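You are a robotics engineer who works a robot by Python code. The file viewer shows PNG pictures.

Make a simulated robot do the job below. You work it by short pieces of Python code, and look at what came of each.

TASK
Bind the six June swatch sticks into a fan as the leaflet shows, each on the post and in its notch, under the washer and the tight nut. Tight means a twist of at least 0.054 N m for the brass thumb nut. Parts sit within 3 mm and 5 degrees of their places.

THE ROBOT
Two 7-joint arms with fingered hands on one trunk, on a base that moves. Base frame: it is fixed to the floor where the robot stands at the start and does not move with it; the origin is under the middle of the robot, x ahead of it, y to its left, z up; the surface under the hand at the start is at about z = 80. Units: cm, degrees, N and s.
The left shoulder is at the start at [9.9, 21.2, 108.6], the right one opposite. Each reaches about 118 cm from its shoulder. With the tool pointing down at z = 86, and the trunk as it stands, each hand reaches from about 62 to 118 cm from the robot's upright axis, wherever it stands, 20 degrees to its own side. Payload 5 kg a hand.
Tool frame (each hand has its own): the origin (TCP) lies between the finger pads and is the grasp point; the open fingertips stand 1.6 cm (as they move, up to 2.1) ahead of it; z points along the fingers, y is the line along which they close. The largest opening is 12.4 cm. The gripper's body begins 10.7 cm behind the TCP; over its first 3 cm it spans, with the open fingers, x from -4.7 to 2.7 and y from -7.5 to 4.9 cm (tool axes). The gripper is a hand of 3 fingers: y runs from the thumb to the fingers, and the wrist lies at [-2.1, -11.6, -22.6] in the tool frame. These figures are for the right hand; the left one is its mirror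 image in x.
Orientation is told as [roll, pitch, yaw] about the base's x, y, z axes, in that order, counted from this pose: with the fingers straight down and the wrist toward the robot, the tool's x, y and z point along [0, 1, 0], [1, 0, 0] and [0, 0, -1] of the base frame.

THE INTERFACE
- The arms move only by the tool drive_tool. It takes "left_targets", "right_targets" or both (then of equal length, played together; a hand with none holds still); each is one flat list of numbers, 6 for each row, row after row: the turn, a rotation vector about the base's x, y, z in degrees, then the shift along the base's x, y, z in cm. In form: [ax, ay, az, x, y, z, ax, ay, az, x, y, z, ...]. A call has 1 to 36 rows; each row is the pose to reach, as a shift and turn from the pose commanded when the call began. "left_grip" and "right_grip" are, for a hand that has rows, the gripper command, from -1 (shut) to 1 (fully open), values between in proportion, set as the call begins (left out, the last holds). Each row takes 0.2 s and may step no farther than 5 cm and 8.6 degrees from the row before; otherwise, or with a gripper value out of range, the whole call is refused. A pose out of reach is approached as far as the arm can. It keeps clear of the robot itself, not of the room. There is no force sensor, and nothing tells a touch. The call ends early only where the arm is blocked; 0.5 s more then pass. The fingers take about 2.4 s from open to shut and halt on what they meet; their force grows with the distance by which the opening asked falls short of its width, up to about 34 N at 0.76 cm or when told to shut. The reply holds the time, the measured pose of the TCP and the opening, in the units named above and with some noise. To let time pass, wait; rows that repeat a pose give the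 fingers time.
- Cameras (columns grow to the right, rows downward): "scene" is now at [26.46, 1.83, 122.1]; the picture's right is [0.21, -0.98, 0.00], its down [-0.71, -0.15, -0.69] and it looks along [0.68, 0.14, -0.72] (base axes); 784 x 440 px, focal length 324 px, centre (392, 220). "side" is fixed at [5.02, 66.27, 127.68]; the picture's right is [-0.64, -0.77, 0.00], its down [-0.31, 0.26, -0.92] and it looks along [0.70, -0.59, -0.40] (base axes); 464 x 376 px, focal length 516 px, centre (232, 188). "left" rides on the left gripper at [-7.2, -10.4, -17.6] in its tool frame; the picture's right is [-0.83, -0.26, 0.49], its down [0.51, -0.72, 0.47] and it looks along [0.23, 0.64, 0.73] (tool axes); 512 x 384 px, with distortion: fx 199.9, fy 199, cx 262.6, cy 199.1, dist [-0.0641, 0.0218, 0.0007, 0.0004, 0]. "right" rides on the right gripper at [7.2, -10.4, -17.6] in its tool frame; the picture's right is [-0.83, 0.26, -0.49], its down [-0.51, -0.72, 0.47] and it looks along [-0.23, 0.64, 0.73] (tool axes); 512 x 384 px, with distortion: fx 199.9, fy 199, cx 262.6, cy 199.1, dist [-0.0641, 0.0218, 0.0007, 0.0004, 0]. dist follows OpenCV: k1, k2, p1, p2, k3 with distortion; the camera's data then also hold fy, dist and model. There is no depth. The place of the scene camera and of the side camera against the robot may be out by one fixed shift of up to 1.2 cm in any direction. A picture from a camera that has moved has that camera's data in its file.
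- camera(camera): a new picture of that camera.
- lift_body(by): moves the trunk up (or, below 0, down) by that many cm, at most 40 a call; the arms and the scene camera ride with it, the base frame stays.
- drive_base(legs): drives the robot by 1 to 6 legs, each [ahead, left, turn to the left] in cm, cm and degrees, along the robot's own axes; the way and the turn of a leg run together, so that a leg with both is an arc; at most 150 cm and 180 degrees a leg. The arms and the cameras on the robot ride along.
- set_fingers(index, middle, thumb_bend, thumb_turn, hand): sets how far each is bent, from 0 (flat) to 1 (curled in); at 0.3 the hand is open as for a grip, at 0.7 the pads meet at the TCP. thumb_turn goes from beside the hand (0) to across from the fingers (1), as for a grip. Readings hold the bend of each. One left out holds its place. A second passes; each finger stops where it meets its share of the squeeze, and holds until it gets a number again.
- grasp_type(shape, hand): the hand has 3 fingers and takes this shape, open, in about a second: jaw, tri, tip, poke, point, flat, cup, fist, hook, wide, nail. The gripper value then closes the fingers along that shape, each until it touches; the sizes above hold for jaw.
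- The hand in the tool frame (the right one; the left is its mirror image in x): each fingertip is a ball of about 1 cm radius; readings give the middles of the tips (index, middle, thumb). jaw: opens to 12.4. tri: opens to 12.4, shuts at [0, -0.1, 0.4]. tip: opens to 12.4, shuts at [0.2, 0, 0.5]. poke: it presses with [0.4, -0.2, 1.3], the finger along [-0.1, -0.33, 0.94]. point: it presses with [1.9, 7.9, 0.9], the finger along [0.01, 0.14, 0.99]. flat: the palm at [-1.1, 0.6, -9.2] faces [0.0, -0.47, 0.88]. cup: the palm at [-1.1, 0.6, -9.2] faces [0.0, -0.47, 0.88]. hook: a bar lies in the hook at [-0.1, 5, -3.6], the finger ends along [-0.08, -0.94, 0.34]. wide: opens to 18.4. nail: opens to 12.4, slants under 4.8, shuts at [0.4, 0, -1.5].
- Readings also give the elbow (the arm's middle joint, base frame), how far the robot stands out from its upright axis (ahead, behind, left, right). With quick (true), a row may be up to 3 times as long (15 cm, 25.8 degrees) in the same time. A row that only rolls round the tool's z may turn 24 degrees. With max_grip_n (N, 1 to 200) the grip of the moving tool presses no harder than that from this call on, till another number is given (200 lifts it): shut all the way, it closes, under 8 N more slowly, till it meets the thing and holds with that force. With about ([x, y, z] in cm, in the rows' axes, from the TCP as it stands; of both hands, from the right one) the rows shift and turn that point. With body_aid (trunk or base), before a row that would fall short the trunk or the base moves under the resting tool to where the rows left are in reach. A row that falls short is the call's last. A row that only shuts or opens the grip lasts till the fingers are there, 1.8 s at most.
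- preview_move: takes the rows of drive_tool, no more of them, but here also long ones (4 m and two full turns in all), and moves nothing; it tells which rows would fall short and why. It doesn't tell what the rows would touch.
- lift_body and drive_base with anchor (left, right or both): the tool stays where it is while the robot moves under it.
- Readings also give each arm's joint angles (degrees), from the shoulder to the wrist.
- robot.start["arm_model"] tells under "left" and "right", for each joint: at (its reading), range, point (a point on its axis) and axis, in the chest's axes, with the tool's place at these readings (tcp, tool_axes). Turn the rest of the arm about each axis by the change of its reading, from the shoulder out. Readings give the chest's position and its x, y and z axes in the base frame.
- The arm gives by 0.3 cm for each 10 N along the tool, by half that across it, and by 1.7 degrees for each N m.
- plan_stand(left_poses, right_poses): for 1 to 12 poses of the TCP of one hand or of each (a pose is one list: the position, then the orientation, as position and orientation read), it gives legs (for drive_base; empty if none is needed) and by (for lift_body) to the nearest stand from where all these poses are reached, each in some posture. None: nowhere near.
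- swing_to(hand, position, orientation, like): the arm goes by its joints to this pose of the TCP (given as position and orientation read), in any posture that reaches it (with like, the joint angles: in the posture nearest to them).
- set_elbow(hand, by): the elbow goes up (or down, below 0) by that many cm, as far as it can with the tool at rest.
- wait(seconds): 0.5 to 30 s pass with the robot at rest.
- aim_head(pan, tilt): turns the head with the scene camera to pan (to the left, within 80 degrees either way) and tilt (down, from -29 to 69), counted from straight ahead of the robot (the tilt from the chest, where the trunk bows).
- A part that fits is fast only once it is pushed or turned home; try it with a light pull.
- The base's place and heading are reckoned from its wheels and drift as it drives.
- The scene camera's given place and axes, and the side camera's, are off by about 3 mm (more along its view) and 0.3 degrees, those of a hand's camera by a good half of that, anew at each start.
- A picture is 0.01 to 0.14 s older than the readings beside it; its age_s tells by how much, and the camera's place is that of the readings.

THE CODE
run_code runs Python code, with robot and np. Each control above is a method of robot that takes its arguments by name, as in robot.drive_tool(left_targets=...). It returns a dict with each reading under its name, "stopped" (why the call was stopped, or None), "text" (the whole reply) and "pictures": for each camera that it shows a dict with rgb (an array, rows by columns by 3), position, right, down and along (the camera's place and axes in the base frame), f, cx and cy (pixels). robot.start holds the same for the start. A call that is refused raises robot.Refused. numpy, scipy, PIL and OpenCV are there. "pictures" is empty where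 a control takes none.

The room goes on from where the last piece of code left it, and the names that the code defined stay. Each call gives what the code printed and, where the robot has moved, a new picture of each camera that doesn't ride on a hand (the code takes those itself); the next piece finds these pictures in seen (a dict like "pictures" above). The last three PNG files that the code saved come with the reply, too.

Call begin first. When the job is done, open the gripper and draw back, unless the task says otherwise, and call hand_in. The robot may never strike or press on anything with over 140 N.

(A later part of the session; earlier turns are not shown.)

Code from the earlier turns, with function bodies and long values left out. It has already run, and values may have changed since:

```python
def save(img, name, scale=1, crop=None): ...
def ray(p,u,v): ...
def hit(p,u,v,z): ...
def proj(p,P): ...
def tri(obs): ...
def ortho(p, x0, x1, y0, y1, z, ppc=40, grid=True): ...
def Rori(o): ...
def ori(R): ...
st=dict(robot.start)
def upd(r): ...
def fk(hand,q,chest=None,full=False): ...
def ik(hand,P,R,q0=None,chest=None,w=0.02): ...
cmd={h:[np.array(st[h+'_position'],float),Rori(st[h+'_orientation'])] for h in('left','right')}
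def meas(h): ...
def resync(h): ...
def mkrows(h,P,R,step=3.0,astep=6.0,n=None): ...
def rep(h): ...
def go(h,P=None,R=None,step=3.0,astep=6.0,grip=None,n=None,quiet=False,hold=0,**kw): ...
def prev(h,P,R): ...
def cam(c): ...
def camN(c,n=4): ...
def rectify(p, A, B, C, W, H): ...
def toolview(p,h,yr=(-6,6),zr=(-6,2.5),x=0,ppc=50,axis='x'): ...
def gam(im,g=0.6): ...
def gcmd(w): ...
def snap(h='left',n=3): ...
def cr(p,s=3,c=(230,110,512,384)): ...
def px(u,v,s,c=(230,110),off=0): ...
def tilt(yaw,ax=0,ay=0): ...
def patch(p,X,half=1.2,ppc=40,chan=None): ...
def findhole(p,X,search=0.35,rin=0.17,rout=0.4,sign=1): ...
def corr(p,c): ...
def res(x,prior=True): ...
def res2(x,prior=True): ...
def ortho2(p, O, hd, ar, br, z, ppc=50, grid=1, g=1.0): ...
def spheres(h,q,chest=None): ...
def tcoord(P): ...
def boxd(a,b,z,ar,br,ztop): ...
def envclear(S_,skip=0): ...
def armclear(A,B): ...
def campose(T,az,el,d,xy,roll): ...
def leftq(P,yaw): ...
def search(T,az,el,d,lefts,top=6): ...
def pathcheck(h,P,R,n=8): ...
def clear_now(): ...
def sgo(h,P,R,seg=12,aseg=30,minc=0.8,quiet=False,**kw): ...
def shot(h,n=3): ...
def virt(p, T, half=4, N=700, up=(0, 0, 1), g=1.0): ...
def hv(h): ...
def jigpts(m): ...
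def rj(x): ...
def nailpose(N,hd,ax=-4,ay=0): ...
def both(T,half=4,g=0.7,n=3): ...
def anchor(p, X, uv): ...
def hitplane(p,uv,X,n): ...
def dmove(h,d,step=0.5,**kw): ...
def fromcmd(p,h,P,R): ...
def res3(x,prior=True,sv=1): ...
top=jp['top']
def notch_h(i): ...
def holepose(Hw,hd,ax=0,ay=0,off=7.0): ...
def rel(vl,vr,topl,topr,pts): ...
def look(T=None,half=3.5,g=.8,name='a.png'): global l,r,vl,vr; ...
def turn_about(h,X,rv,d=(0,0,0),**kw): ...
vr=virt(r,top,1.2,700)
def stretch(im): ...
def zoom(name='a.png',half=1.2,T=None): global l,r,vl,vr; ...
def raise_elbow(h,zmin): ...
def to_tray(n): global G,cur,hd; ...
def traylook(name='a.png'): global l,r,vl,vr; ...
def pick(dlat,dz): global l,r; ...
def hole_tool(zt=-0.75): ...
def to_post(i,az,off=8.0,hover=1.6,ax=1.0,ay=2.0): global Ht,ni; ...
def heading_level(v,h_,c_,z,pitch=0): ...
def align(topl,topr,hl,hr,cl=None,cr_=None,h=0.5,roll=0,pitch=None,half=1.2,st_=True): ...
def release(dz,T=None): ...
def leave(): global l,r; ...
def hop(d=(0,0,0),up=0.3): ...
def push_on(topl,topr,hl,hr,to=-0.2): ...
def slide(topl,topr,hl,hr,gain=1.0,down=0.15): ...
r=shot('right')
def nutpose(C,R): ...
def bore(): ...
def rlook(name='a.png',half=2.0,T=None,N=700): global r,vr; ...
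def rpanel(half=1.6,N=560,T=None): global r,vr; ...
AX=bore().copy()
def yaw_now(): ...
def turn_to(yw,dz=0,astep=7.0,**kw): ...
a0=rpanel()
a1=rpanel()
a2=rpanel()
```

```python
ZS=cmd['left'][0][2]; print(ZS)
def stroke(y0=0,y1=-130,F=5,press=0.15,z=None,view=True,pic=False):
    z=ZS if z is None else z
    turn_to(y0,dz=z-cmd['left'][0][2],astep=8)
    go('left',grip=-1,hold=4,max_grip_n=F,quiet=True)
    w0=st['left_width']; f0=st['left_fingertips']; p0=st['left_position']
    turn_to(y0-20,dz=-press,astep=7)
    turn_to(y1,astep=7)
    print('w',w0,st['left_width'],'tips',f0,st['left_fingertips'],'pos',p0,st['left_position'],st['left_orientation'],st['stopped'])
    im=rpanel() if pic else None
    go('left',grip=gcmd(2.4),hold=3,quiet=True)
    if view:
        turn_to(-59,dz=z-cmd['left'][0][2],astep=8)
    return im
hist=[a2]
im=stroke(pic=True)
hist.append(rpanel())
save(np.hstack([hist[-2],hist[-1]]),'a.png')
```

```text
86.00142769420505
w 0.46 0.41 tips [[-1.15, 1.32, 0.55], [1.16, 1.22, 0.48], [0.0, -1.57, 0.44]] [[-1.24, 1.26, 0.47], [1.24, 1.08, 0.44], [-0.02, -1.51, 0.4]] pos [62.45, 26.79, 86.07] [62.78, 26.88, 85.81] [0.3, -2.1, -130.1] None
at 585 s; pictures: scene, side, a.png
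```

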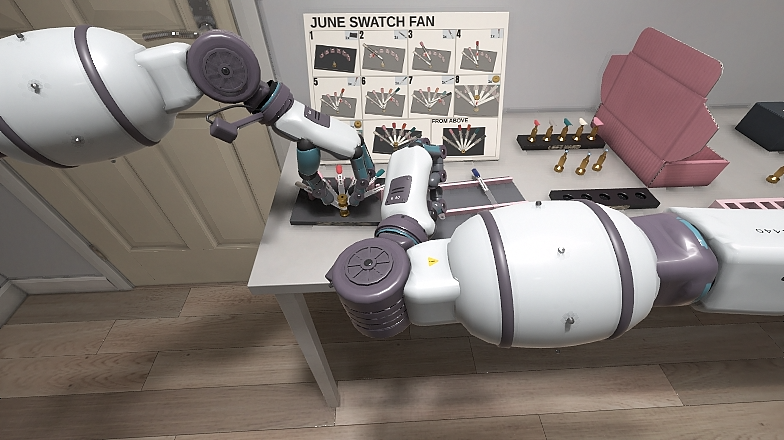

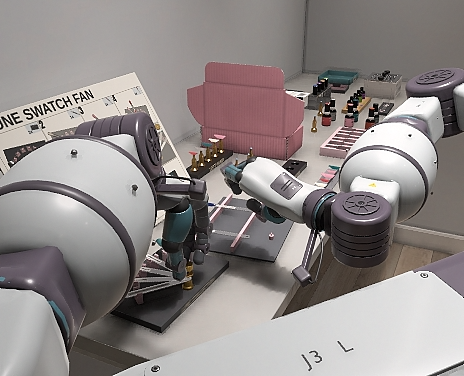

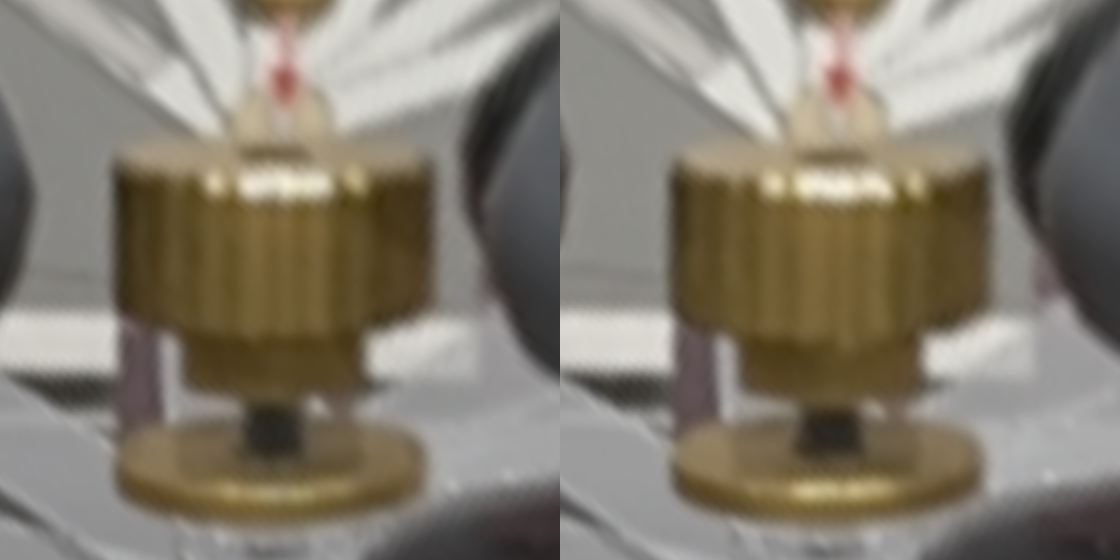

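```python
import cv2
def gray(a): return cv2.GaussianBlur(a.astype(np.float32),(0,0),1.5)
def tm(ref,img,box,m=(25,90)):
    x0,y0,x1,y1=box
    t_=gray(ref)[y0:y1,x0:x1]; 
    X0=max(0,x0-m[0]);Y0=max(0,y0-20)
    s_=gray(img)[Y0:min(img.shape[0],y1+m[1]),X0:x1+m[0]]
    c=cv2.matchTemplate(s_,t_,cv2.TM_SQDIFF)
    j,i=np.unravel_index(np.argmin(c),c.shape)
    def sub(a,b,c_): 
        d=a-2*b+c_; return 0 if d<=0 else 0.5*(a-c_)/d
    dy=sub(c[j-1,i],c[j,i],c[j+1,i]) if 0<j<c.shape[0]-1 else 0
    dx=sub(c[j,i-1],c[j,i],c[j,i+1]) if 0<i<c.shape[1]-1 else 0
    return np.array([X0+i+dx-x0,Y0+j+dy-y0])
def adv(img):
    n_=tm(hist[0],img,(105,150,440,235)); w_=tm(hist[0],img,(105,470,440,535),m=(25,20))
    return round(float((n_[1]-w_[1])/175/0.98),3), np.round(n_,1), np.round(w_,1)
print(adv(hist[1]))
for k in range(4):
    stroke(press=0.1)
    hist.append(rpanel()); print(len(hist)-1,adv(hist[-1]))
save(np.hstack([hist[0],hist[-1]]),'a.png')
```

```text
(0.03, array([-2.3,  3.1]), array([-2.9, -2.1]))
w 0.91 0.67 tips [[-1.16, 1.32, 0.49], [1.36, 0.98, 0.45], [-0.02, -1.79, 0.27]] [[-1.3, 1.35, 0.46], [1.3, 1.08, 0.55], [-0.08, -1.65, 0.29]] pos [62.69, 26.74, 85.95] [62.92, 26.83, 85.85] [0.2, -2.2, -130.1] None
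2 (0.053, array([2.2, 6.7]), array([-1.5, -2.3]))
w 0.8 0.77 tips [[-1.17, 1.23, 0.55], [1.2, 1.2, 0.53], [-0.01, -1.62, 0.4]] [[-1.17, 1.23, 0.55], [1.25, 1.13, 0.52], [-0.06, -1.55, 0.41]] pos [62.52, 26.84, 85.97] [62.91, 27.01, 85.95] [0.0, -2.2, -130.2] None
3 (0.086, array([ 2.7, 14.6]), array([ 0.4, -0.1]))
w 0.61 0.44 tips [[-1.25, 1.35, 0.48], [1.21, 1.25, 0.61], [-0.04, -1.53, 0.38]] [[-1.19, 1.42, 0.55], [1.29, 1.21, 0.47], [-0.1, -1.51, 0.37]] pos [62.61, 26.74, 86.0] [63.0, 26.91, 86.03] [0.1, -2.1, -130.2] None
4 (0.109, array([ 2.7, 16.1]), array([-1.3, -2.5]))
w 0.68 0.67 tips [[-1.31, 1.23, 0.6], [1.37, 1.1, 0.54], [0.0, -1.7, 0.3]] [[-1.19, 1.23, 0.52], [1.13, 1.1, 0.38], [-0.1, -1.69, 0.37]] pos [62.56, 26.86, 85.93] [62.86, 26.85, 85.89] [0.2, -2.1, -130.3] None
5 (0.129, array([ 4.5, 23.7]), array([0.8, 1.5]))
at 637 s; pictures: scene, side, a.png
```

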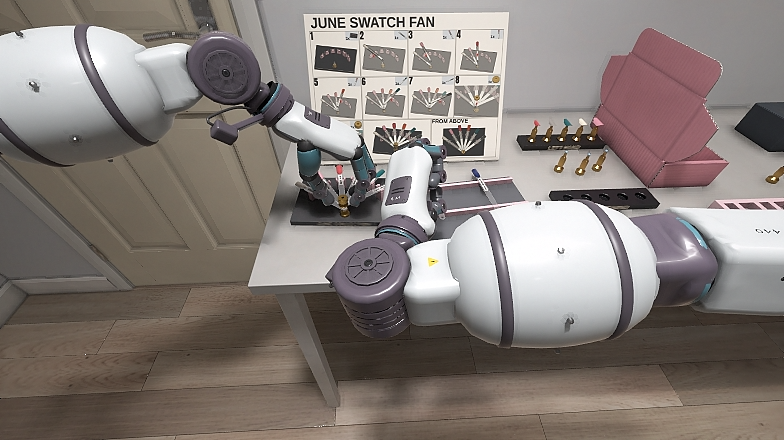

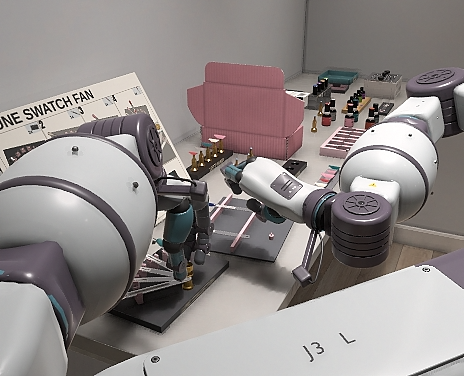

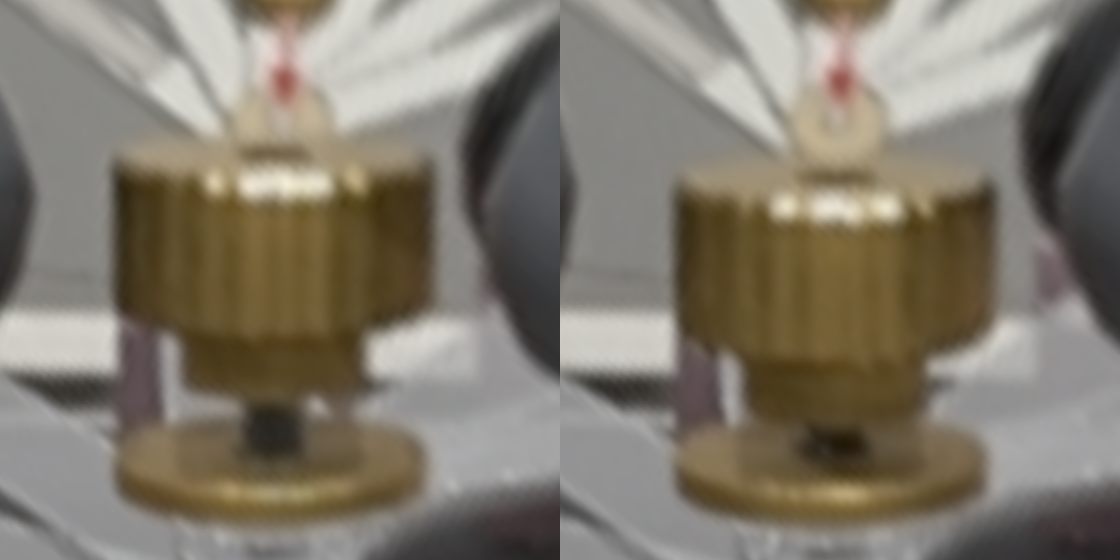

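```python
ZS=85.87
for k in range(6):
    stroke(press=0.03)
    hist.append(rpanel()); print(len(hist)-1,adv(hist[-1]))
save(np.hstack([hist[5],hist[-1]]),'a.png')
```

```text
w 0.73 0.77 tips [[-1.3, 1.3, 0.49], [1.31, 1.32, 0.41], [0.01, -1.45, 0.42]] [[-1.3, 1.35, 0.37], [1.2, 1.3, 0.51], [0.15, -1.48, 0.37]] pos [62.41, 26.76, 85.89] [62.81, 26.84, 85.85] [0.3, -2.1, -130.2] None
6 (0.17, array([-0.6, 28.4]), array([ 0. , -0.8]))
w 0.89 0.8 tips [[-1.16, 1.35, 0.56], [1.34, 1.18, 0.49], [-0.04, -1.59, 0.3]] [[-1.16, 1.35, 0.56], [1.36, 1.12, 0.5], [0.13, -1.49, 0.32]] pos [62.51, 26.81, 85.81] [62.83, 26.88, 85.71] [0.3, -2.1, -130.1] None
7 (0.193, array([ 4.3, 34.9]), array([1.3, 1.8]))
w 0.78 0.88 tips [[-1.19, 1.42, 0.51], [1.13, 1.27, 0.55], [0.03, -1.51, 0.42]] [[-1.28, 1.3, 0.39], [1.2, 1.18, 0.38], [-0.1, -1.47, 0.47]] pos [62.57, 26.73, 85.86] [62.8, 26.88, 85.84] [0.3, -2.6, -130.1] None
8 (0.215, array([ 5.6, 36.1]), array([-0.1, -0.8]))
w 0.69 0.67 tips [[-1.2, 1.38, 0.46], [1.19, 1.4, 0.49], [-0.01, -1.61, 0.39]] [[-1.29, 1.25, 0.47], [1.27, 1.24, 0.47], [0.01, -1.61, 0.37]] pos [62.45, 26.76, 85.83] [62.87, 26.91, 85.87] [0.3, -2.4, -130.2] None
9 (0.24, array([ 4.3, 41.6]), array([-0.9,  0.4]))
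w 1.03 0.89 tips [[-1.29, 1.24, 0.44], [1.13, 1.26, 0.39], [-0.04, -1.63, 0.31]] [[-1.26, 1.32, 0.51], [1.19, 1.22, 0.48], [-0.07, -1.62, 0.3]] pos [62.45, 26.83, 85.88] [62.87, 26.92, 85.81] [0.2, -2.4, -130.1] None
10 (0.265, array([ 5.2, 47.5]), array([0.7, 2. ]))
w 0.78 0.39 tips [[-1.22, 1.15, 0.54], [1.23, 1.33, 0.5], [-0.02, -1.63, 0.47]] [[-1.36, 1.05, 0.64], [1.22, 1.04, 0.38], [-0.02, -1.63, 0.47]] pos [62.59, 26.76, 85.82] [62.81, 26.85, 85.96] [0.4, -2.3, -130.1] None
11 (0.271, array([ 1.7, 49.7]), array([1.5, 3.1]))
at 714 s; pictures: scene, side, a.png
```

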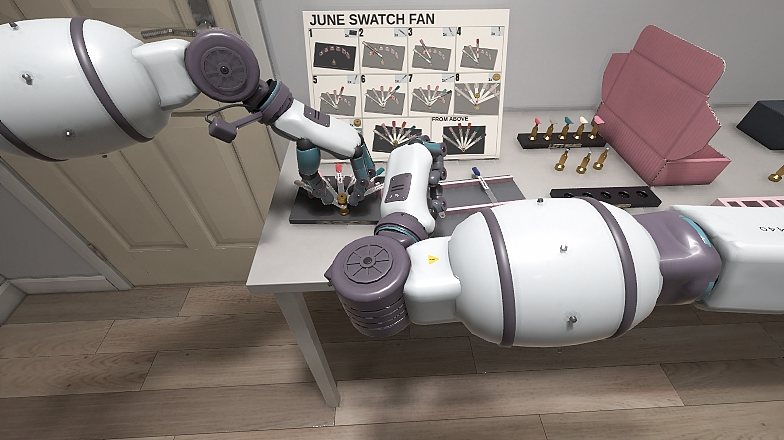

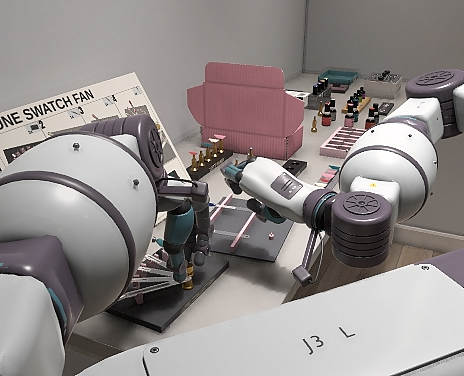

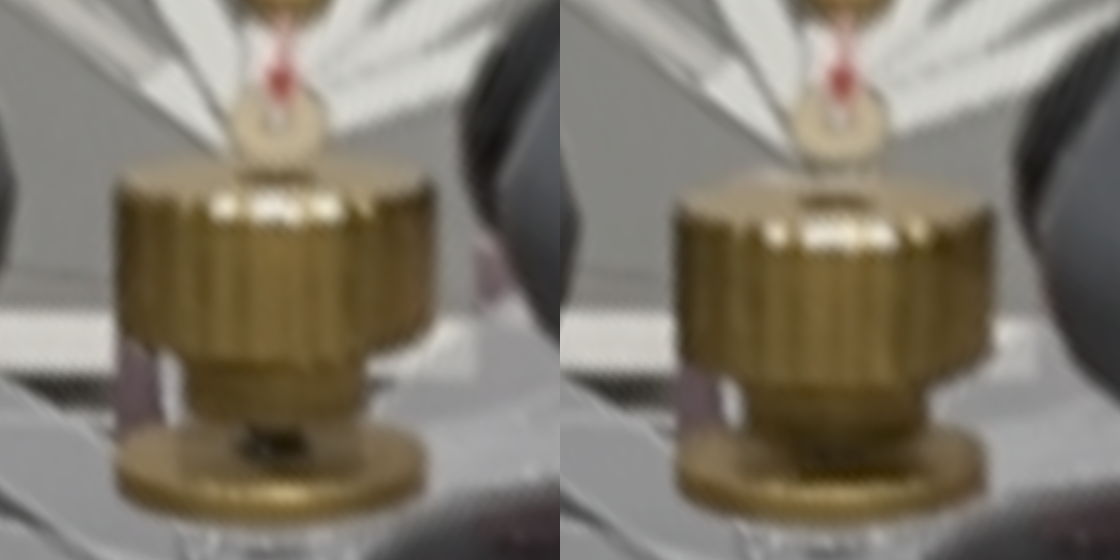

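```python
ZS=85.68
def stroke(y0=0,y1=-130,F=5,press=0.03,z=None,pic=False,astep=7):
    z=ZS if z is None else z
    turn_to(y0,dz=z+0.2-cmd['left'][0][2],astep=8)
    dmove('left',[0,0,-0.2],step=0.2)
    go('left',grip=-1,hold=4,max_grip_n=F,quiet=True)
    w0=st['left_width']; f0=st['left_fingertips']; p0=st['left_position']
    turn_to(y1,dz=-press,astep=astep)
    print('w',w0,st['left_width'],'tips',f0,st['left_fingertips'],'pos',p0,st['left_position'],st['left_orientation'],st['stopped'])
    im=rpanel() if pic else None
    go('left',grip=gcmd(2.4),hold=3,quiet=True)
    dmove('left',[0,0,z+0.2-cmd['left'][0][2]],step=0.3)
    turn_to(-59,astep=8)
    return im
for k in range(3):
    stroke()
    hist.append(rpanel()); print(len(hist)-1,adv(hist[-1]))
save(np.hstack([hist[11],hist[-1]]),'a.png')
```

```text
w 1.03 0.72 tips [[-1.22, 1.23, 0.48], [1.2, 1.19, 0.55], [0.03, -1.69, 0.3]] [[-1.27, 1.27, 0.62], [1.32, 0.95, 0.45], [0.13, -1.5, 0.42]] pos [62.6, 26.78, 85.69] [62.84, 26.72, 85.65] [0.0, -1.9, -130.2] None
12 (0.282, array([ 0. , 51.5]), array([0.5, 3.2]))
w 0.76 0.45 tips [[-1.29, 1.3, 0.51], [1.33, 1.11, 0.52], [-0.09, -1.65, 0.27]] [[-1.17, 1.46, 0.52], [1.27, 0.85, 0.39], [-0.08, -1.36, 0.39]] pos [62.43, 26.9, 85.62] [63.01, 26.77, 85.64] [0.1, -2.0, -130.1] None
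13 (0.275, array([-19.3,  54.6]), array([-13.6,   7.4]))
w 0.71 0.6 tips [[-1.26, 1.06, 0.52], [1.23, 1.07, 0.54], [0.04, -1.69, 0.32]] [[-1.28, 1.3, 0.67], [1.23, 1.07, 0.54], [0.08, -1.6, 0.26]] pos [62.53, 26.87, 85.66] [62.82, 26.89, 85.69] [0.3, -2.1, -130.1] None
14 (0.273, array([-20.5,  54.5]), array([-13.7,   7.6]))
at 754 s; pictures: scene, side, a.png
```

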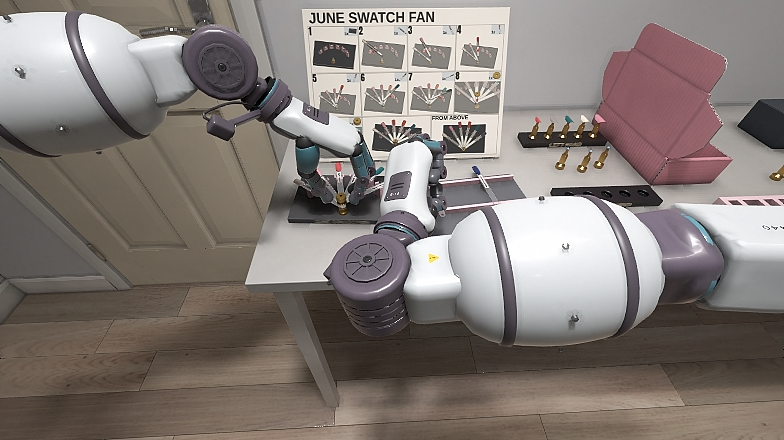

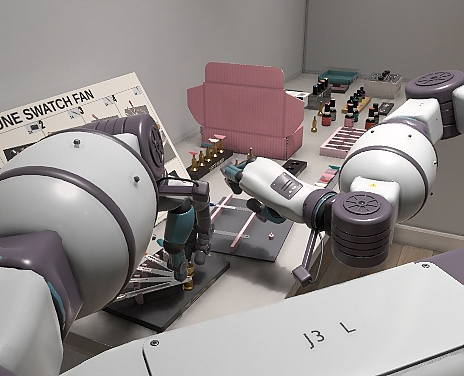

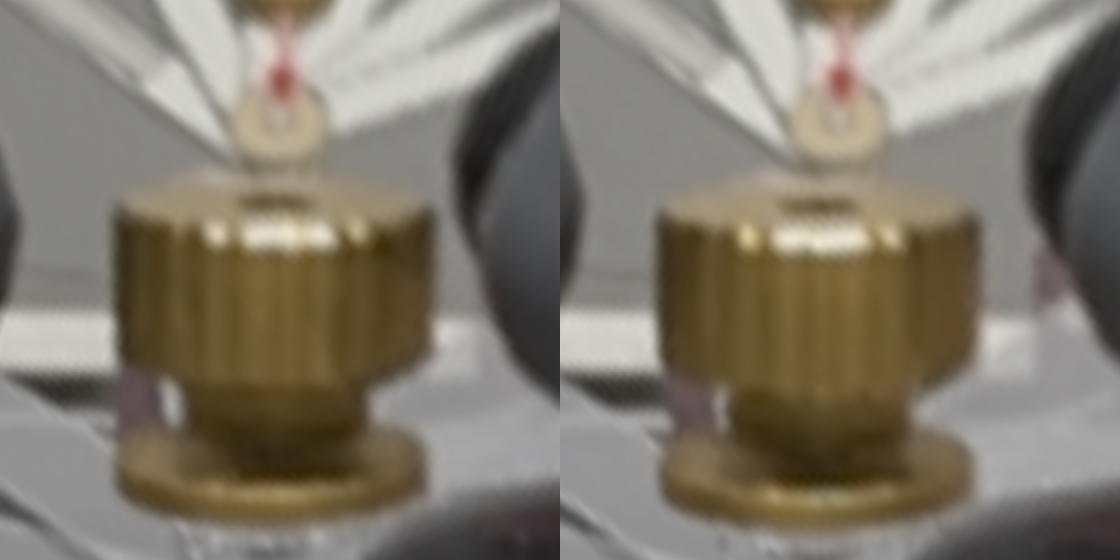

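```python
for el,d_,xy,roll in ((0,15,(-.95,-.5),110),(0,17,(-.95,-.5),110),(2,15,(-1.0,-.55),110),(0,14,(-1.05,-.6),110),(0,15,(-1.05,-.6),105)):
    Pc2,Rc2=campose(np.array([top[0],top[1],84.1]),30,el,d_,xy,roll)
    o_=ik('right',Pc2,Rc2)
    S_=spheres('right',o_[0])
    print(el,d_,xy,roll,np.round(Pc2,1),np.round(o_[1],2),'env',np.round(envclear(S_,0).min(),1),'arm',round(float(armclear(spheres('left',st['left_joint angles']),S_)),1))
```

```text
0 15 (-0.95, -0.5) 110 [68.7 12.4 91.7] 0.0 env 0.9 arm 4.5
0 17 (-0.95, -0.5) 110 [67.  11.4 91.7] 0.0 env 2.1 arm 5.7
2 15 (-1.0, -0.55) 110 [68.7 11.8 91.7] 0.0 env 1.4 arm 4.8
0 14 (-1.05, -0.6) 110 [69.1 11.4 91.5] 0.0 env 0.5 arm 4.9
0 15 (-1.05, -0.6) 105 [67.9 11.6 92.9] 0.0 env 0.8 arm 5.2
at 754 s; pictures: none, as the robot has not moved
```

```python
dmove('left',[0,0,1.5],step=0.5)
TW=np.array([top[0],top[1],84.1])
Pc2,Rc2=campose(TW,30,2,17,(-.95,-.5),112)
sgo('right',Pc2,Rc2,step=1.0,astep=3.0)
r=shot('right',5); vr=virt(r,TW,1.8,900,g=0.7)
save(vr['rgb'],'a.png')
print(r['position'])
```

```text
right pos [67.21 11.21 91.28] ori [-57.0, -56.0, 44.4] err [-0.1  -0.07 -0.05] [ 0.08 -0.05 -0.18] w 1.47 elbow [55.95, -29.83, 99.01] q [115.0, 14.3, -108.3, 124.0, -32.2, -114.7, 66.4]
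clear [7.9 2.7 5.7]
[47.586 18.447 84.458]
at 757 s; pictures: scene, side, a.png
```

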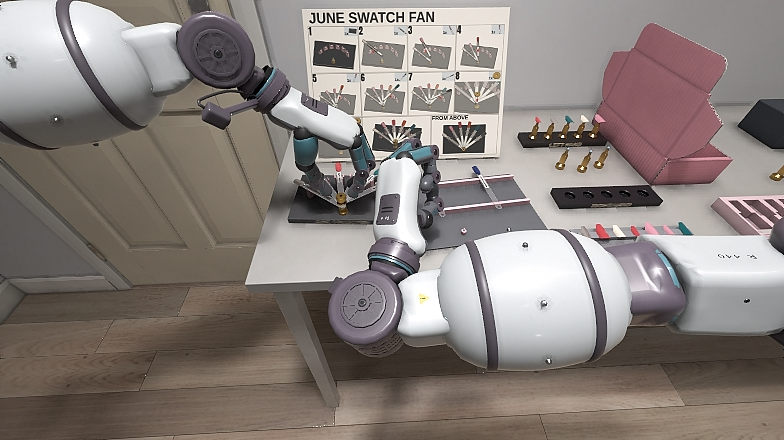

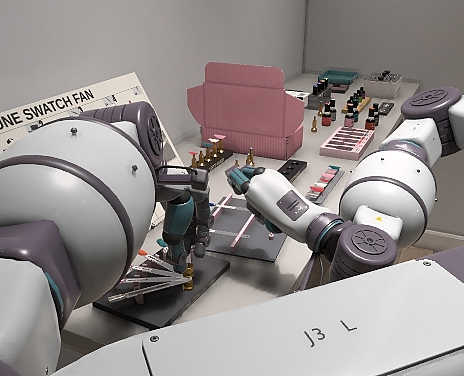

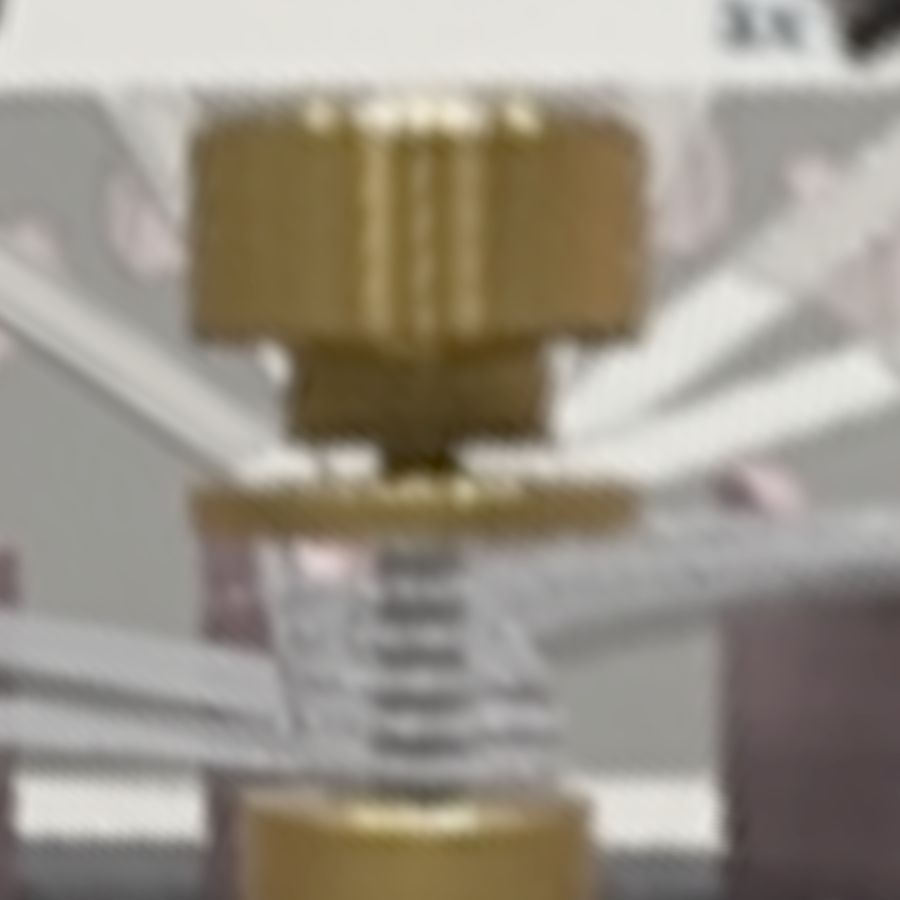

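```python
AX_old=AX.copy()
dsh=np.array([-0.05,0.085,0]); AX=AX+dsh
def lv(half=2.2,N=550):
    global r,vr
    r=shot('right',3); vr=virt(r,TW+np.array([0,0,0.2]),half,N,g=0.7); return vr['rgb']
ref_l=lv()
dmove('left',dsh+np.array([0,0,ZS+0.2-cmd['left'][0][2]]),step=0.5)
turn_to(-44)
dmove('left',[0,0,-0.22],step=0.2)
ims=[lv()]
go('left',grip=-1,hold=4,max_grip_n=10,quiet=True)
print(st['left_width'],st['left_fingertips'],st['left_position'],st['left_orientation'])
ims.append(lv())
for yw in (-50,-56,-62,-68):
    turn_to(yw,astep=3)
    print(yw,st['left_width'],st['left_fingertips'],st['left_position'],st['left_orientation'])
    ims.append(lv())
save(np.vstack([np.hstack(ims[:3]),np.hstack(ims[3:])]),'a.png')
```

```text
0.62 [[-1.19, 1.25, 0.44], [1.08, 1.1, 0.42], [0.01, -1.64, 0.4]] [62.56, 27.06, 85.5] [0.2, -2.2, -44.1]
-50 0.67 [[-1.19, 1.25, 0.44], [1.23, 1.0, 0.43], [-0.14, -1.47, 0.45]] [62.59, 27.03, 85.46] [0.2, -2.1, -49.9]
-56 0.63 [[-1.23, 1.4, 0.57], [1.29, 1.04, 0.41], [-0.14, -1.47, 0.45]] [62.59, 27.07, 85.5] [0.0, -2.3, -56.1]
-62 0.67 [[-1.24, 1.39, 0.61], [1.28, 0.98, 0.4], [-0.17, -1.53, 0.27]] [62.56, 27.13, 85.64] [0.1, -2.3, -61.7]
-68 0.64 [[-1.24, 1.39, 0.61], [1.28, 0.98, 0.4], [-0.17, -1.53, 0.27]] [62.59, 27.16, 85.63] [0.3, -2.1, -67.9]
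at 765 s; pictures: scene, side, a.png
```

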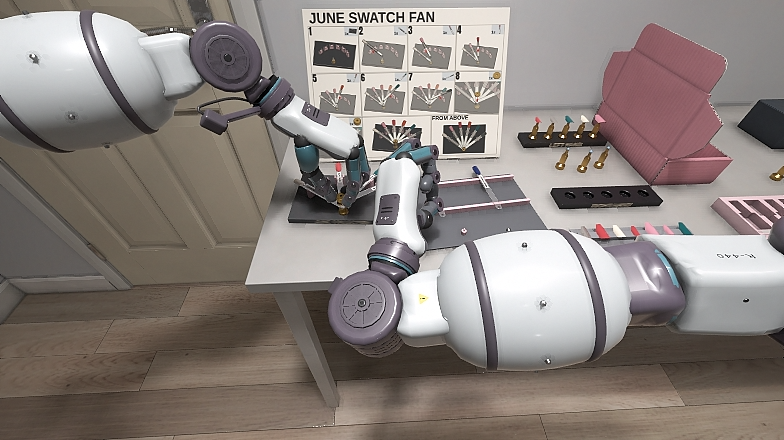

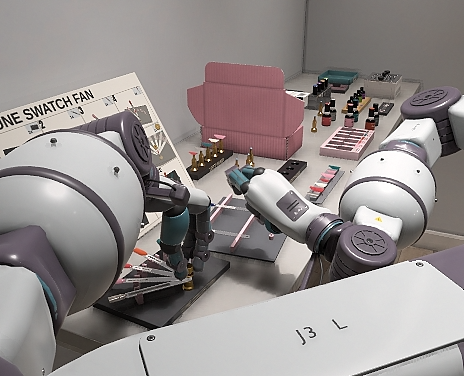

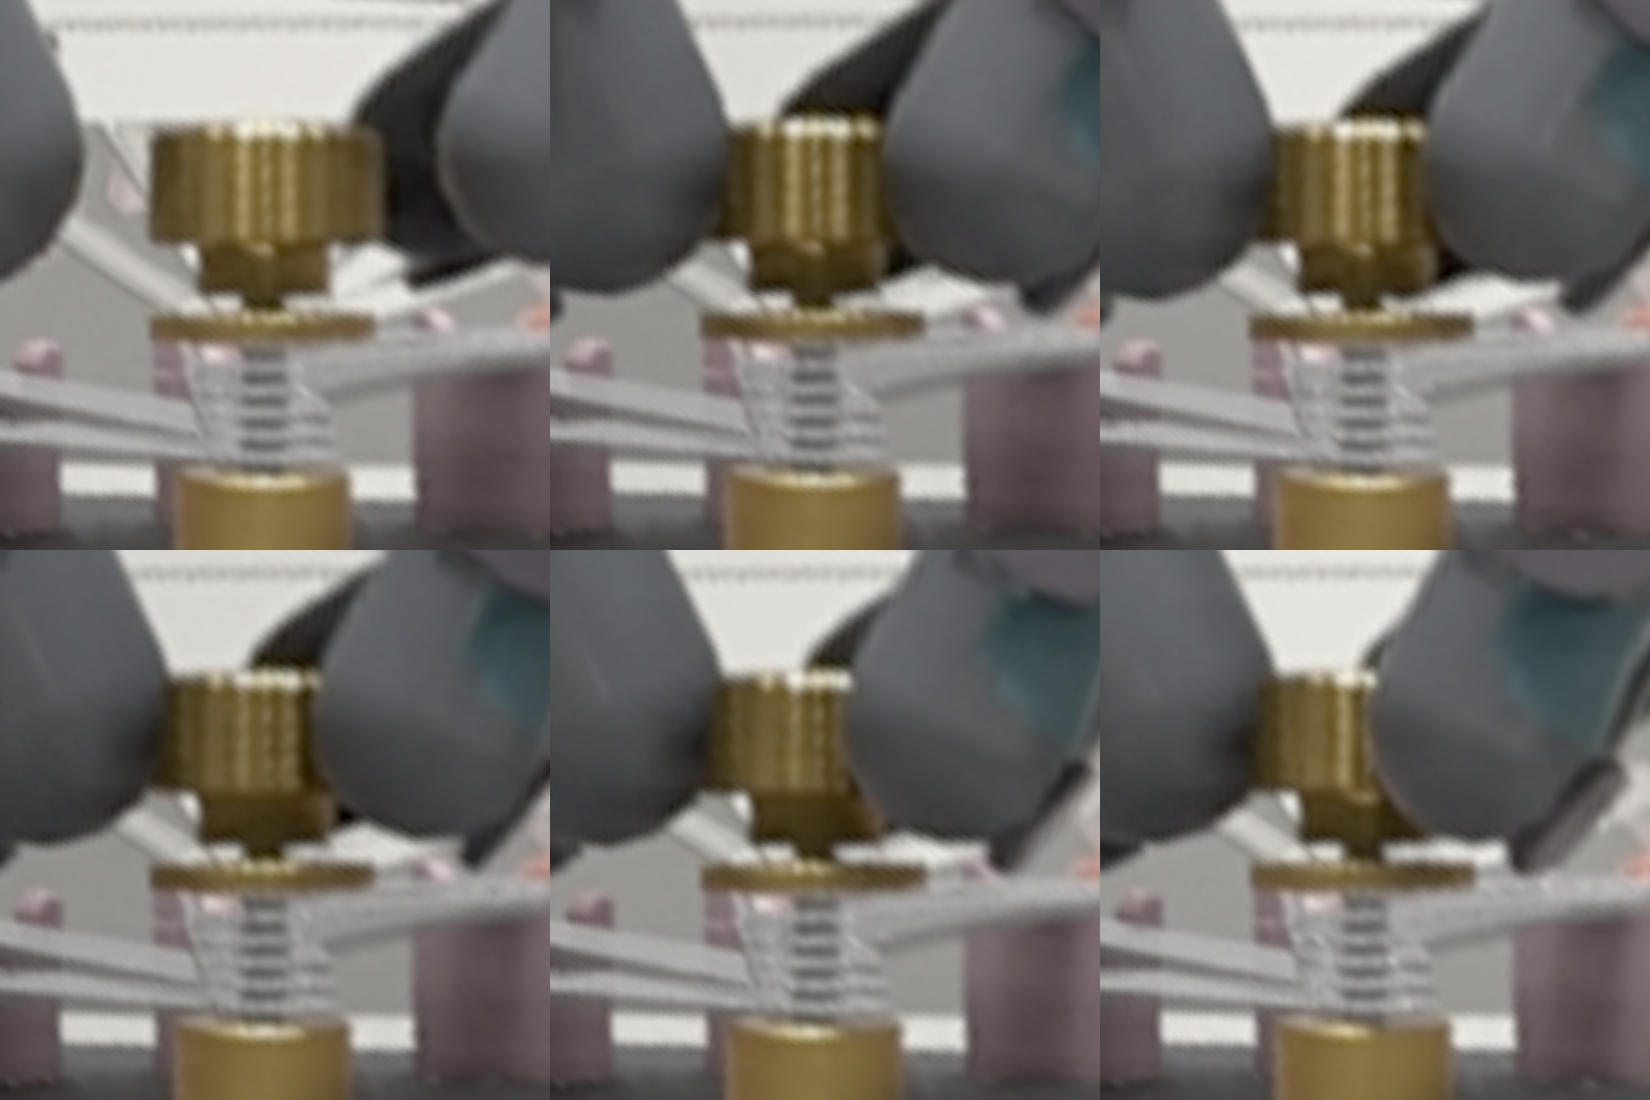

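```python
go('left',grip=gcmd(2.4),hold=3,quiet=True)
imA=lv()
dmove('left',[0,0,0.45],step=0.3)
turn_to(-56)
dmove('left',[0,0,-0.25],step=0.2)
go('left',grip=-1,hold=5,max_grip_n=10,quiet=True)
print(st['left_width'],st['left_fingertips'],st['left_position'],cmd['left'][0])
ims=[lv()]
def shift(a,b,box,m=(15,60)): return tm(a,b,box,m)
for k in range(4):
    dmove('left',[0,0,-0.15],step=0.15)
    ims.append(lv())
    f_=shift(ims[0],ims[-1],(440,60,530,280)); t_=shift(ims[0],ims[-1],(20,200,140,300)); n_=shift(ims[0],ims[-1],(150,450,380,520),m=(15,20))
    print('cmd',round(-0.15*(k+1),2),'finger',np.round((f_-n_)/125,3),'thumb',np.round((t_-n_)/125,3),st['left_position'],st['left_width'],st['left_fingertips'])
dmove('left',[0,0,0.5],step=0.2)
ims.append(lv())
save(np.vstack([np.hstack(ims[:3]),np.hstack(ims[3:])]),'a.png')
```

```text
0.75 [[-1.31, 1.56, 0.49], [1.21, 0.91, 0.56], [-0.04, -1.47, 0.38]] [62.7, 27.22, 85.82] [62.61  26.917 85.86 ]
cmd -0.15 finger [-0.024  0.069] thumb [0.031 0.048] [62.7, 27.09, 85.79] 0.76 [[-1.32, 1.41, 0.55], [1.25, 0.9, 0.39], [-0.04, -1.47, 0.38]]
cmd -0.3 finger [-0.06   0.053] thumb [0.055 0.067] [62.74, 27.06, 85.77] 0.73 [[-1.18, 1.37, 0.48], [1.25, 0.9, 0.39], [-0.04, -1.47, 0.38]]
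cmd -0.45 finger [-0.06   0.118] thumb [0.093 0.111] [62.62, 27.16, 85.57] 0.73 [[-1.18, 1.37, 0.48], [1.25, 0.9, 0.39], [-0.04, -1.47, 0.38]]
cmd -0.6 finger [-0.062  0.16 ] thumb [0.088 0.153] [62.62, 27.17, 85.54] 0.72 [[-1.18, 1.37, 0.48], [1.25, 0.9, 0.39], [-0.04, -1.47, 0.38]]
at 775 s; pictures: scene, side, a.png
```

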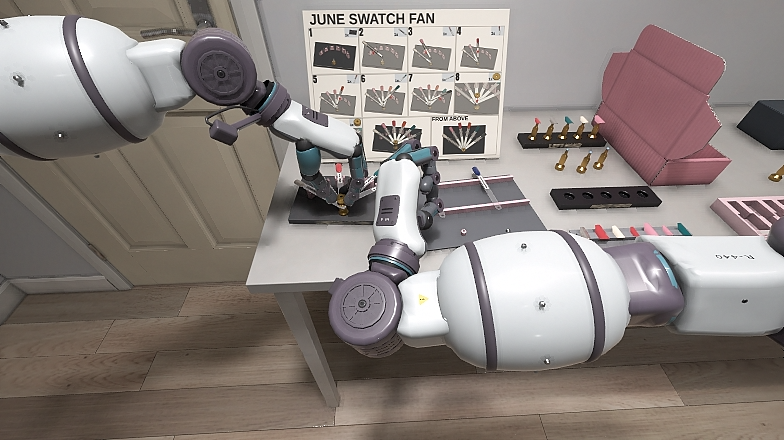

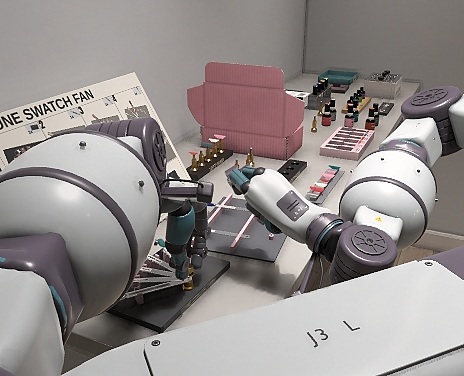

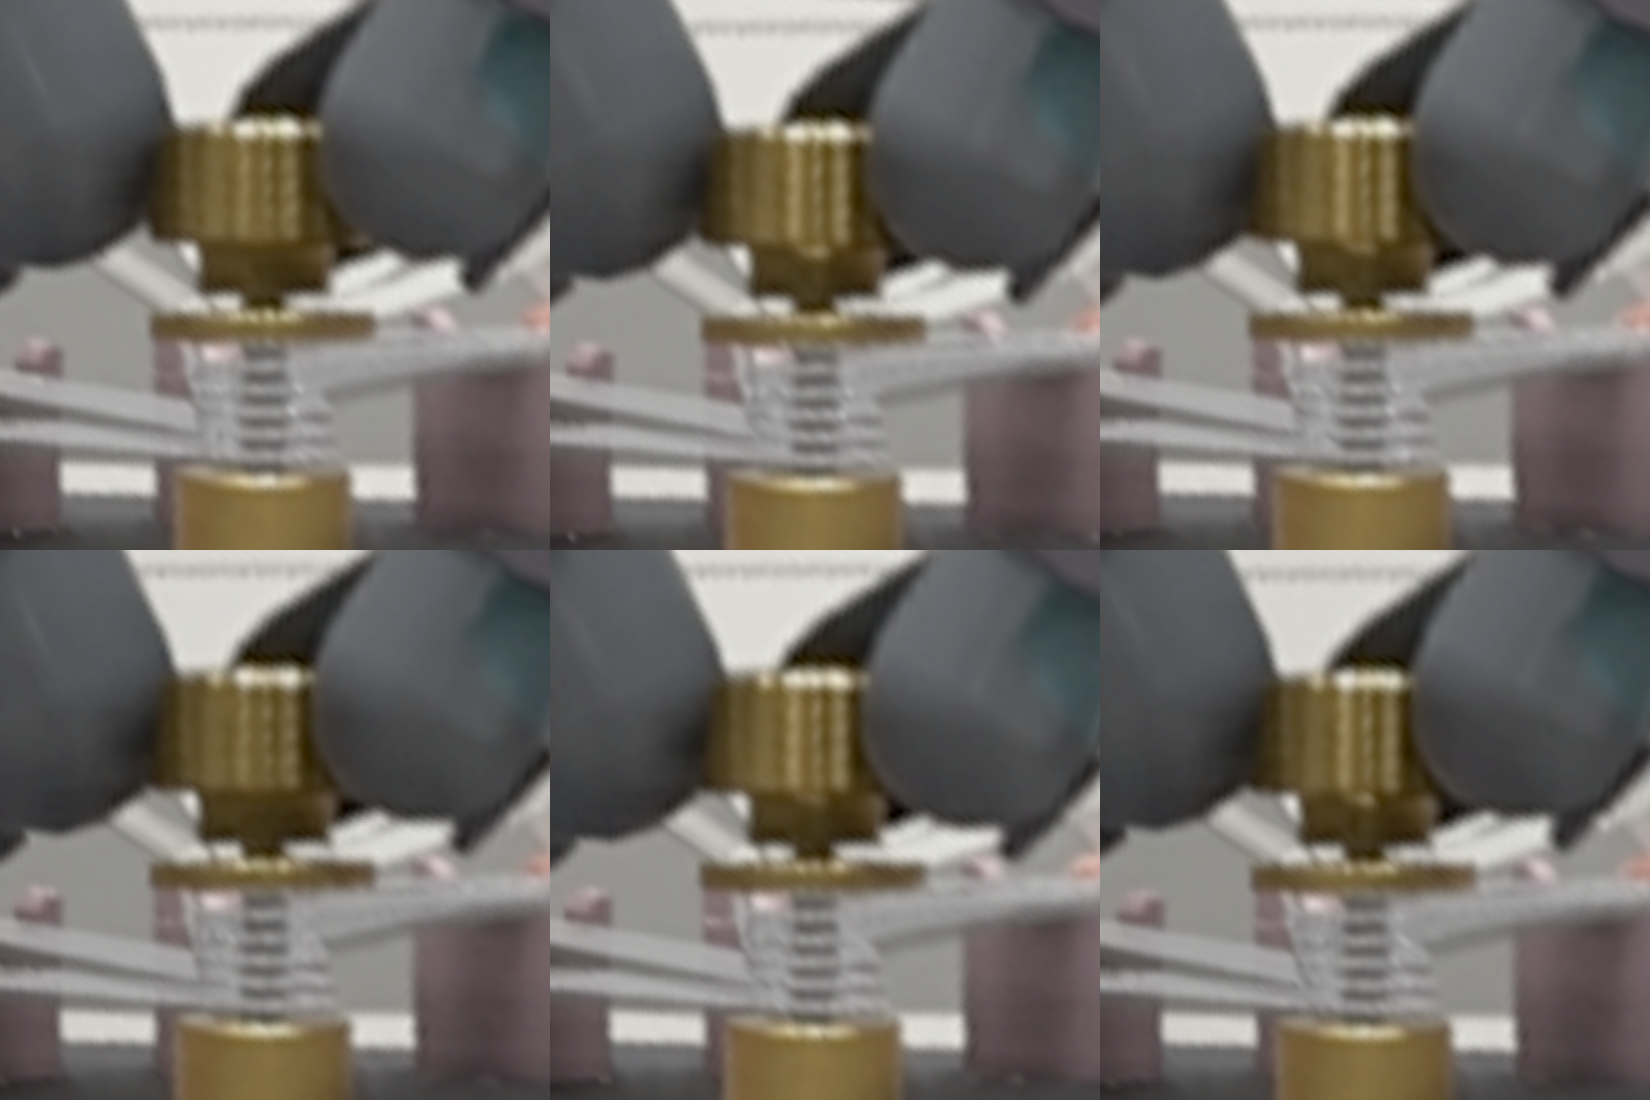

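```python
go('left',grip=gcmd(2.4),hold=3,quiet=True)
dsh=np.array([-0.1,-0.08,0]); AX=AX+dsh
dmove('left',dsh+np.array([0,0,ZS+0.3-cmd['left'][0][2]]),step=0.3)
turn_to(-30); turn_to(-38)
dmove('left',[0,0,-0.27],step=0.2)
base_=lv()
go('left',grip=-1,hold=5,max_grip_n=16,quiet=True)
seq=[lv()]
print(st['left_width'],st['left_fingertips'],st['left_position'],st['left_orientation'])
for yw in range(-41,-69,-3):
    turn_to(yw,astep=3)
    seq.append(lv())
    tw=shift(base_,seq[-1],(395,400,470,520),m=(40,20)); n_=shift(base_,seq[-1],(150,450,380,520),m=(30,20))
    print(yw,st['left_width'],st['left_fingertips'],st['left_position'],st['left_orientation'],'tower',np.round(tw-n_,1),'post',np.round(n_,1))
def prof(im):
    n_=shift(base_,im,(150,450,380,520),m=(30,20))
    M=np.float32([[1,0,-n_[0]],[0,1,-n_[1]]]); w_=cv2.warpAffine(im,M,(550,550))
    return np.repeat(w_[150:225,130:400].astype(np.float32).mean(0,keepdims=True),18,0).astype(np.uint8)
sp=np.vstack([prof(i) for i in [base_]+seq])
sp=cv2.resize(sp,(1100,550),interpolation=cv2.INTER_NEAREST)
save(np.vstack([sp,np.hstack([seq[0],seq[-1]])]),'a.png')
```

```text
0.77 [[-1.22, 1.24, 0.5], [1.17, 1.21, 0.51], [-0.03, -1.47, 0.28]] [62.46, 26.9, 85.79] [0.1, -1.9, -37.9]
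-41 0.78 [[-1.29, 1.09, 0.51], [1.32, 1.2, 0.43], [0.01, -1.46, 0.27]] [62.46, 26.91, 85.78] [0.3, -2.0, -40.8] tower [0.3 0.1] post [-1.1 -0.5]
-44 0.84 [[-1.29, 1.09, 0.51], [1.2, 1.09, 0.34], [-0.1, -1.36, 0.35]] [62.52, 26.95, 85.75] [0.1, -2.0, -43.8] tower [-0.2  0.4] post [-0.6 -1.5]
-47 0.79 [[-1.29, 1.09, 0.51], [1.27, 1.0, 0.37], [-0.1, -1.36, 0.35]] [62.52, 26.94, 85.76] [0.1, -2.1, -47.0] tower [-0.7  3.8] post [  4.  -15.1]
-50 0.8 [[-1.28, 1.16, 0.57], [1.27, 1.0, 0.37], [-0.1, -1.36, 0.35]] [62.52, 26.95, 85.75] [0.0, -2.2, -49.8] tower [0.7 0.3] post [-0.8 -0.9]
-53 0.83 [[-1.28, 1.16, 0.57], [1.27, 1.0, 0.37], [-0.1, -1.36, 0.35]] [62.51, 26.93, 85.64] [0.0, -2.0, -52.8] tower [0.4 0.2] post [ 0.  -1.1]
-56 0.88 [[-1.16, 1.17, 0.57], [1.27, 1.0, 0.37], [-0.1, -1.36, 0.35]] [62.51, 26.92, 85.64] [-0.1, -2.0, -55.8] tower [0.8 0.4] post [ 0.3 -1.6]
-59 0.72 [[-1.16, 1.17, 0.57], [1.27, 1.0, 0.37], [-0.1, -1.36, 0.35]] [62.48, 26.93, 85.66] [0.0, -2.3, -58.7] tower [0.7 0.9] post [ 0.1 -1.4]
-62 0.71 [[-1.16, 1.17, 0.57], [1.27, 1.0, 0.37], [-0.13, -1.48, 0.3]] [62.52, 26.93, 85.66] [-0.3, -2.1, -61.8] tower [-0.3  0.4] post [-1.8 -0.3]
-65 0.71 [[-1.16, 1.17, 0.57], [1.27, 1.0, 0.37], [-0.13, -1.48, 0.3]] [62.55, 26.95, 85.67] [-0.3, -2.1, -64.5] tower [1.  0.7] post [-1.7 -2. ]
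-68 0.4 [[-1.4, 1.15, 0.48], [1.37, 0.86, 0.36], [0.53, -1.34, 0.2]] [62.59, 27.01, 85.72] [-0.1, -2.3, -67.9] tower [1.2 1.5] post [ 0.  -0.1]
at 789 s; pictures: scene, side, a.png
```

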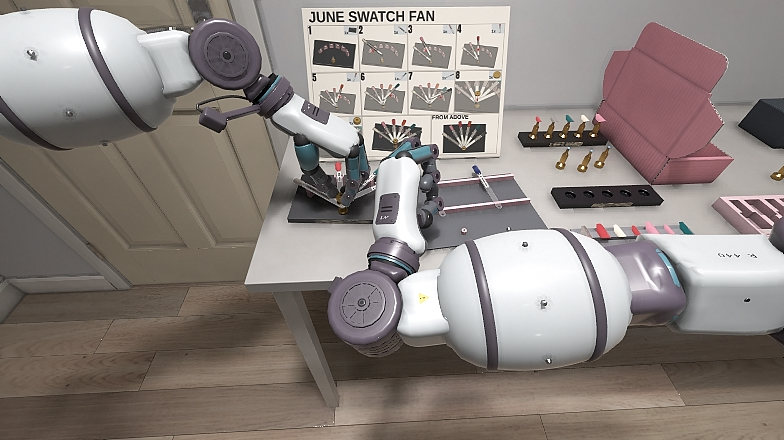

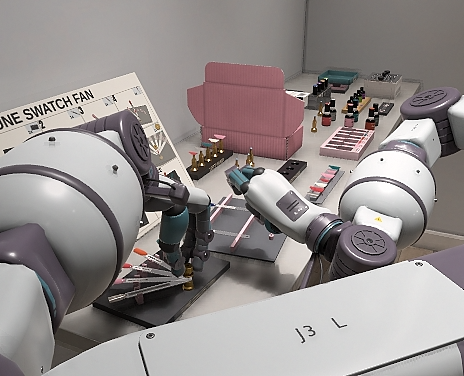

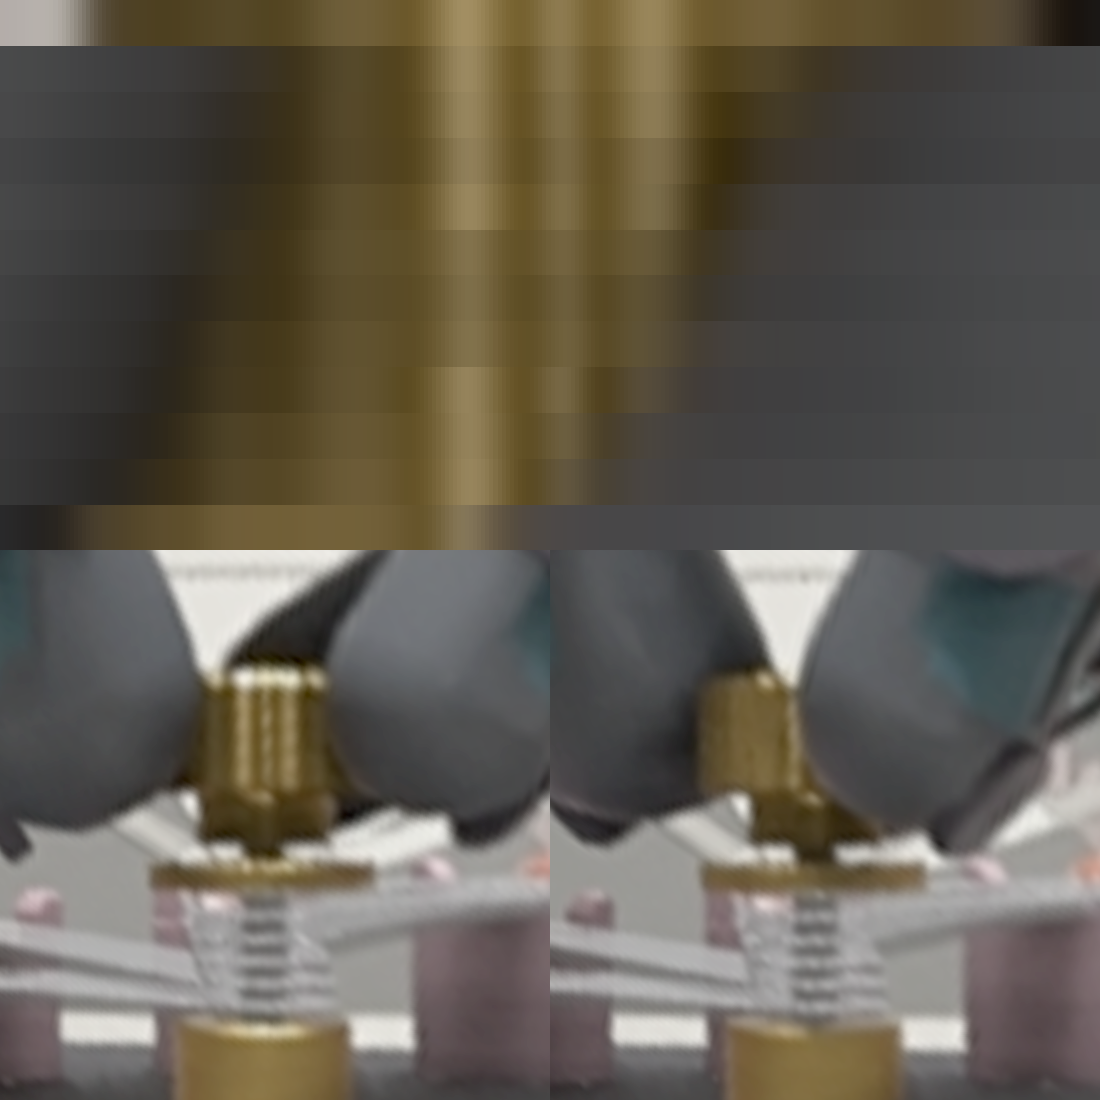

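```python
go('left',grip=gcmd(2.6),hold=4,quiet=True)
turn_to(-59,dz=0.3)
dmove('left',[0,0,4.0],step=0.8)
r=shot('right',8)
print(r['position'])
print([round(float(notch_h(i)),1) for i in range(6)] )
Tj=np.array([top[0],top[1],83.0])+4*hv(21.3)
vw=virt(r,Tj,9.5,1800,g=0.7)
save(vw['rgb'][600:1200],'a.png')
print({k:(v if k!='rgb' else None) for k,v in vw.items()})
```

```text
[47.596 18.447 84.438]
[76.0, 54.1, 32.2, 10.4, -11.5, -33.3]
{'position': array([47.596, 18.447, 84.438]), 'right': array([ 0.467, -0.884,  0.   ]), 'down': array([-0.06 , -0.032, -0.998]), 'along': array([ 0.882,  0.466, -0.067]), 'f': np.float64(2018.857741475582), 'cx': 899.5, 'cy': 899.5, 'rgb': None}
at 793 s; pictures: scene, side, a.png
```

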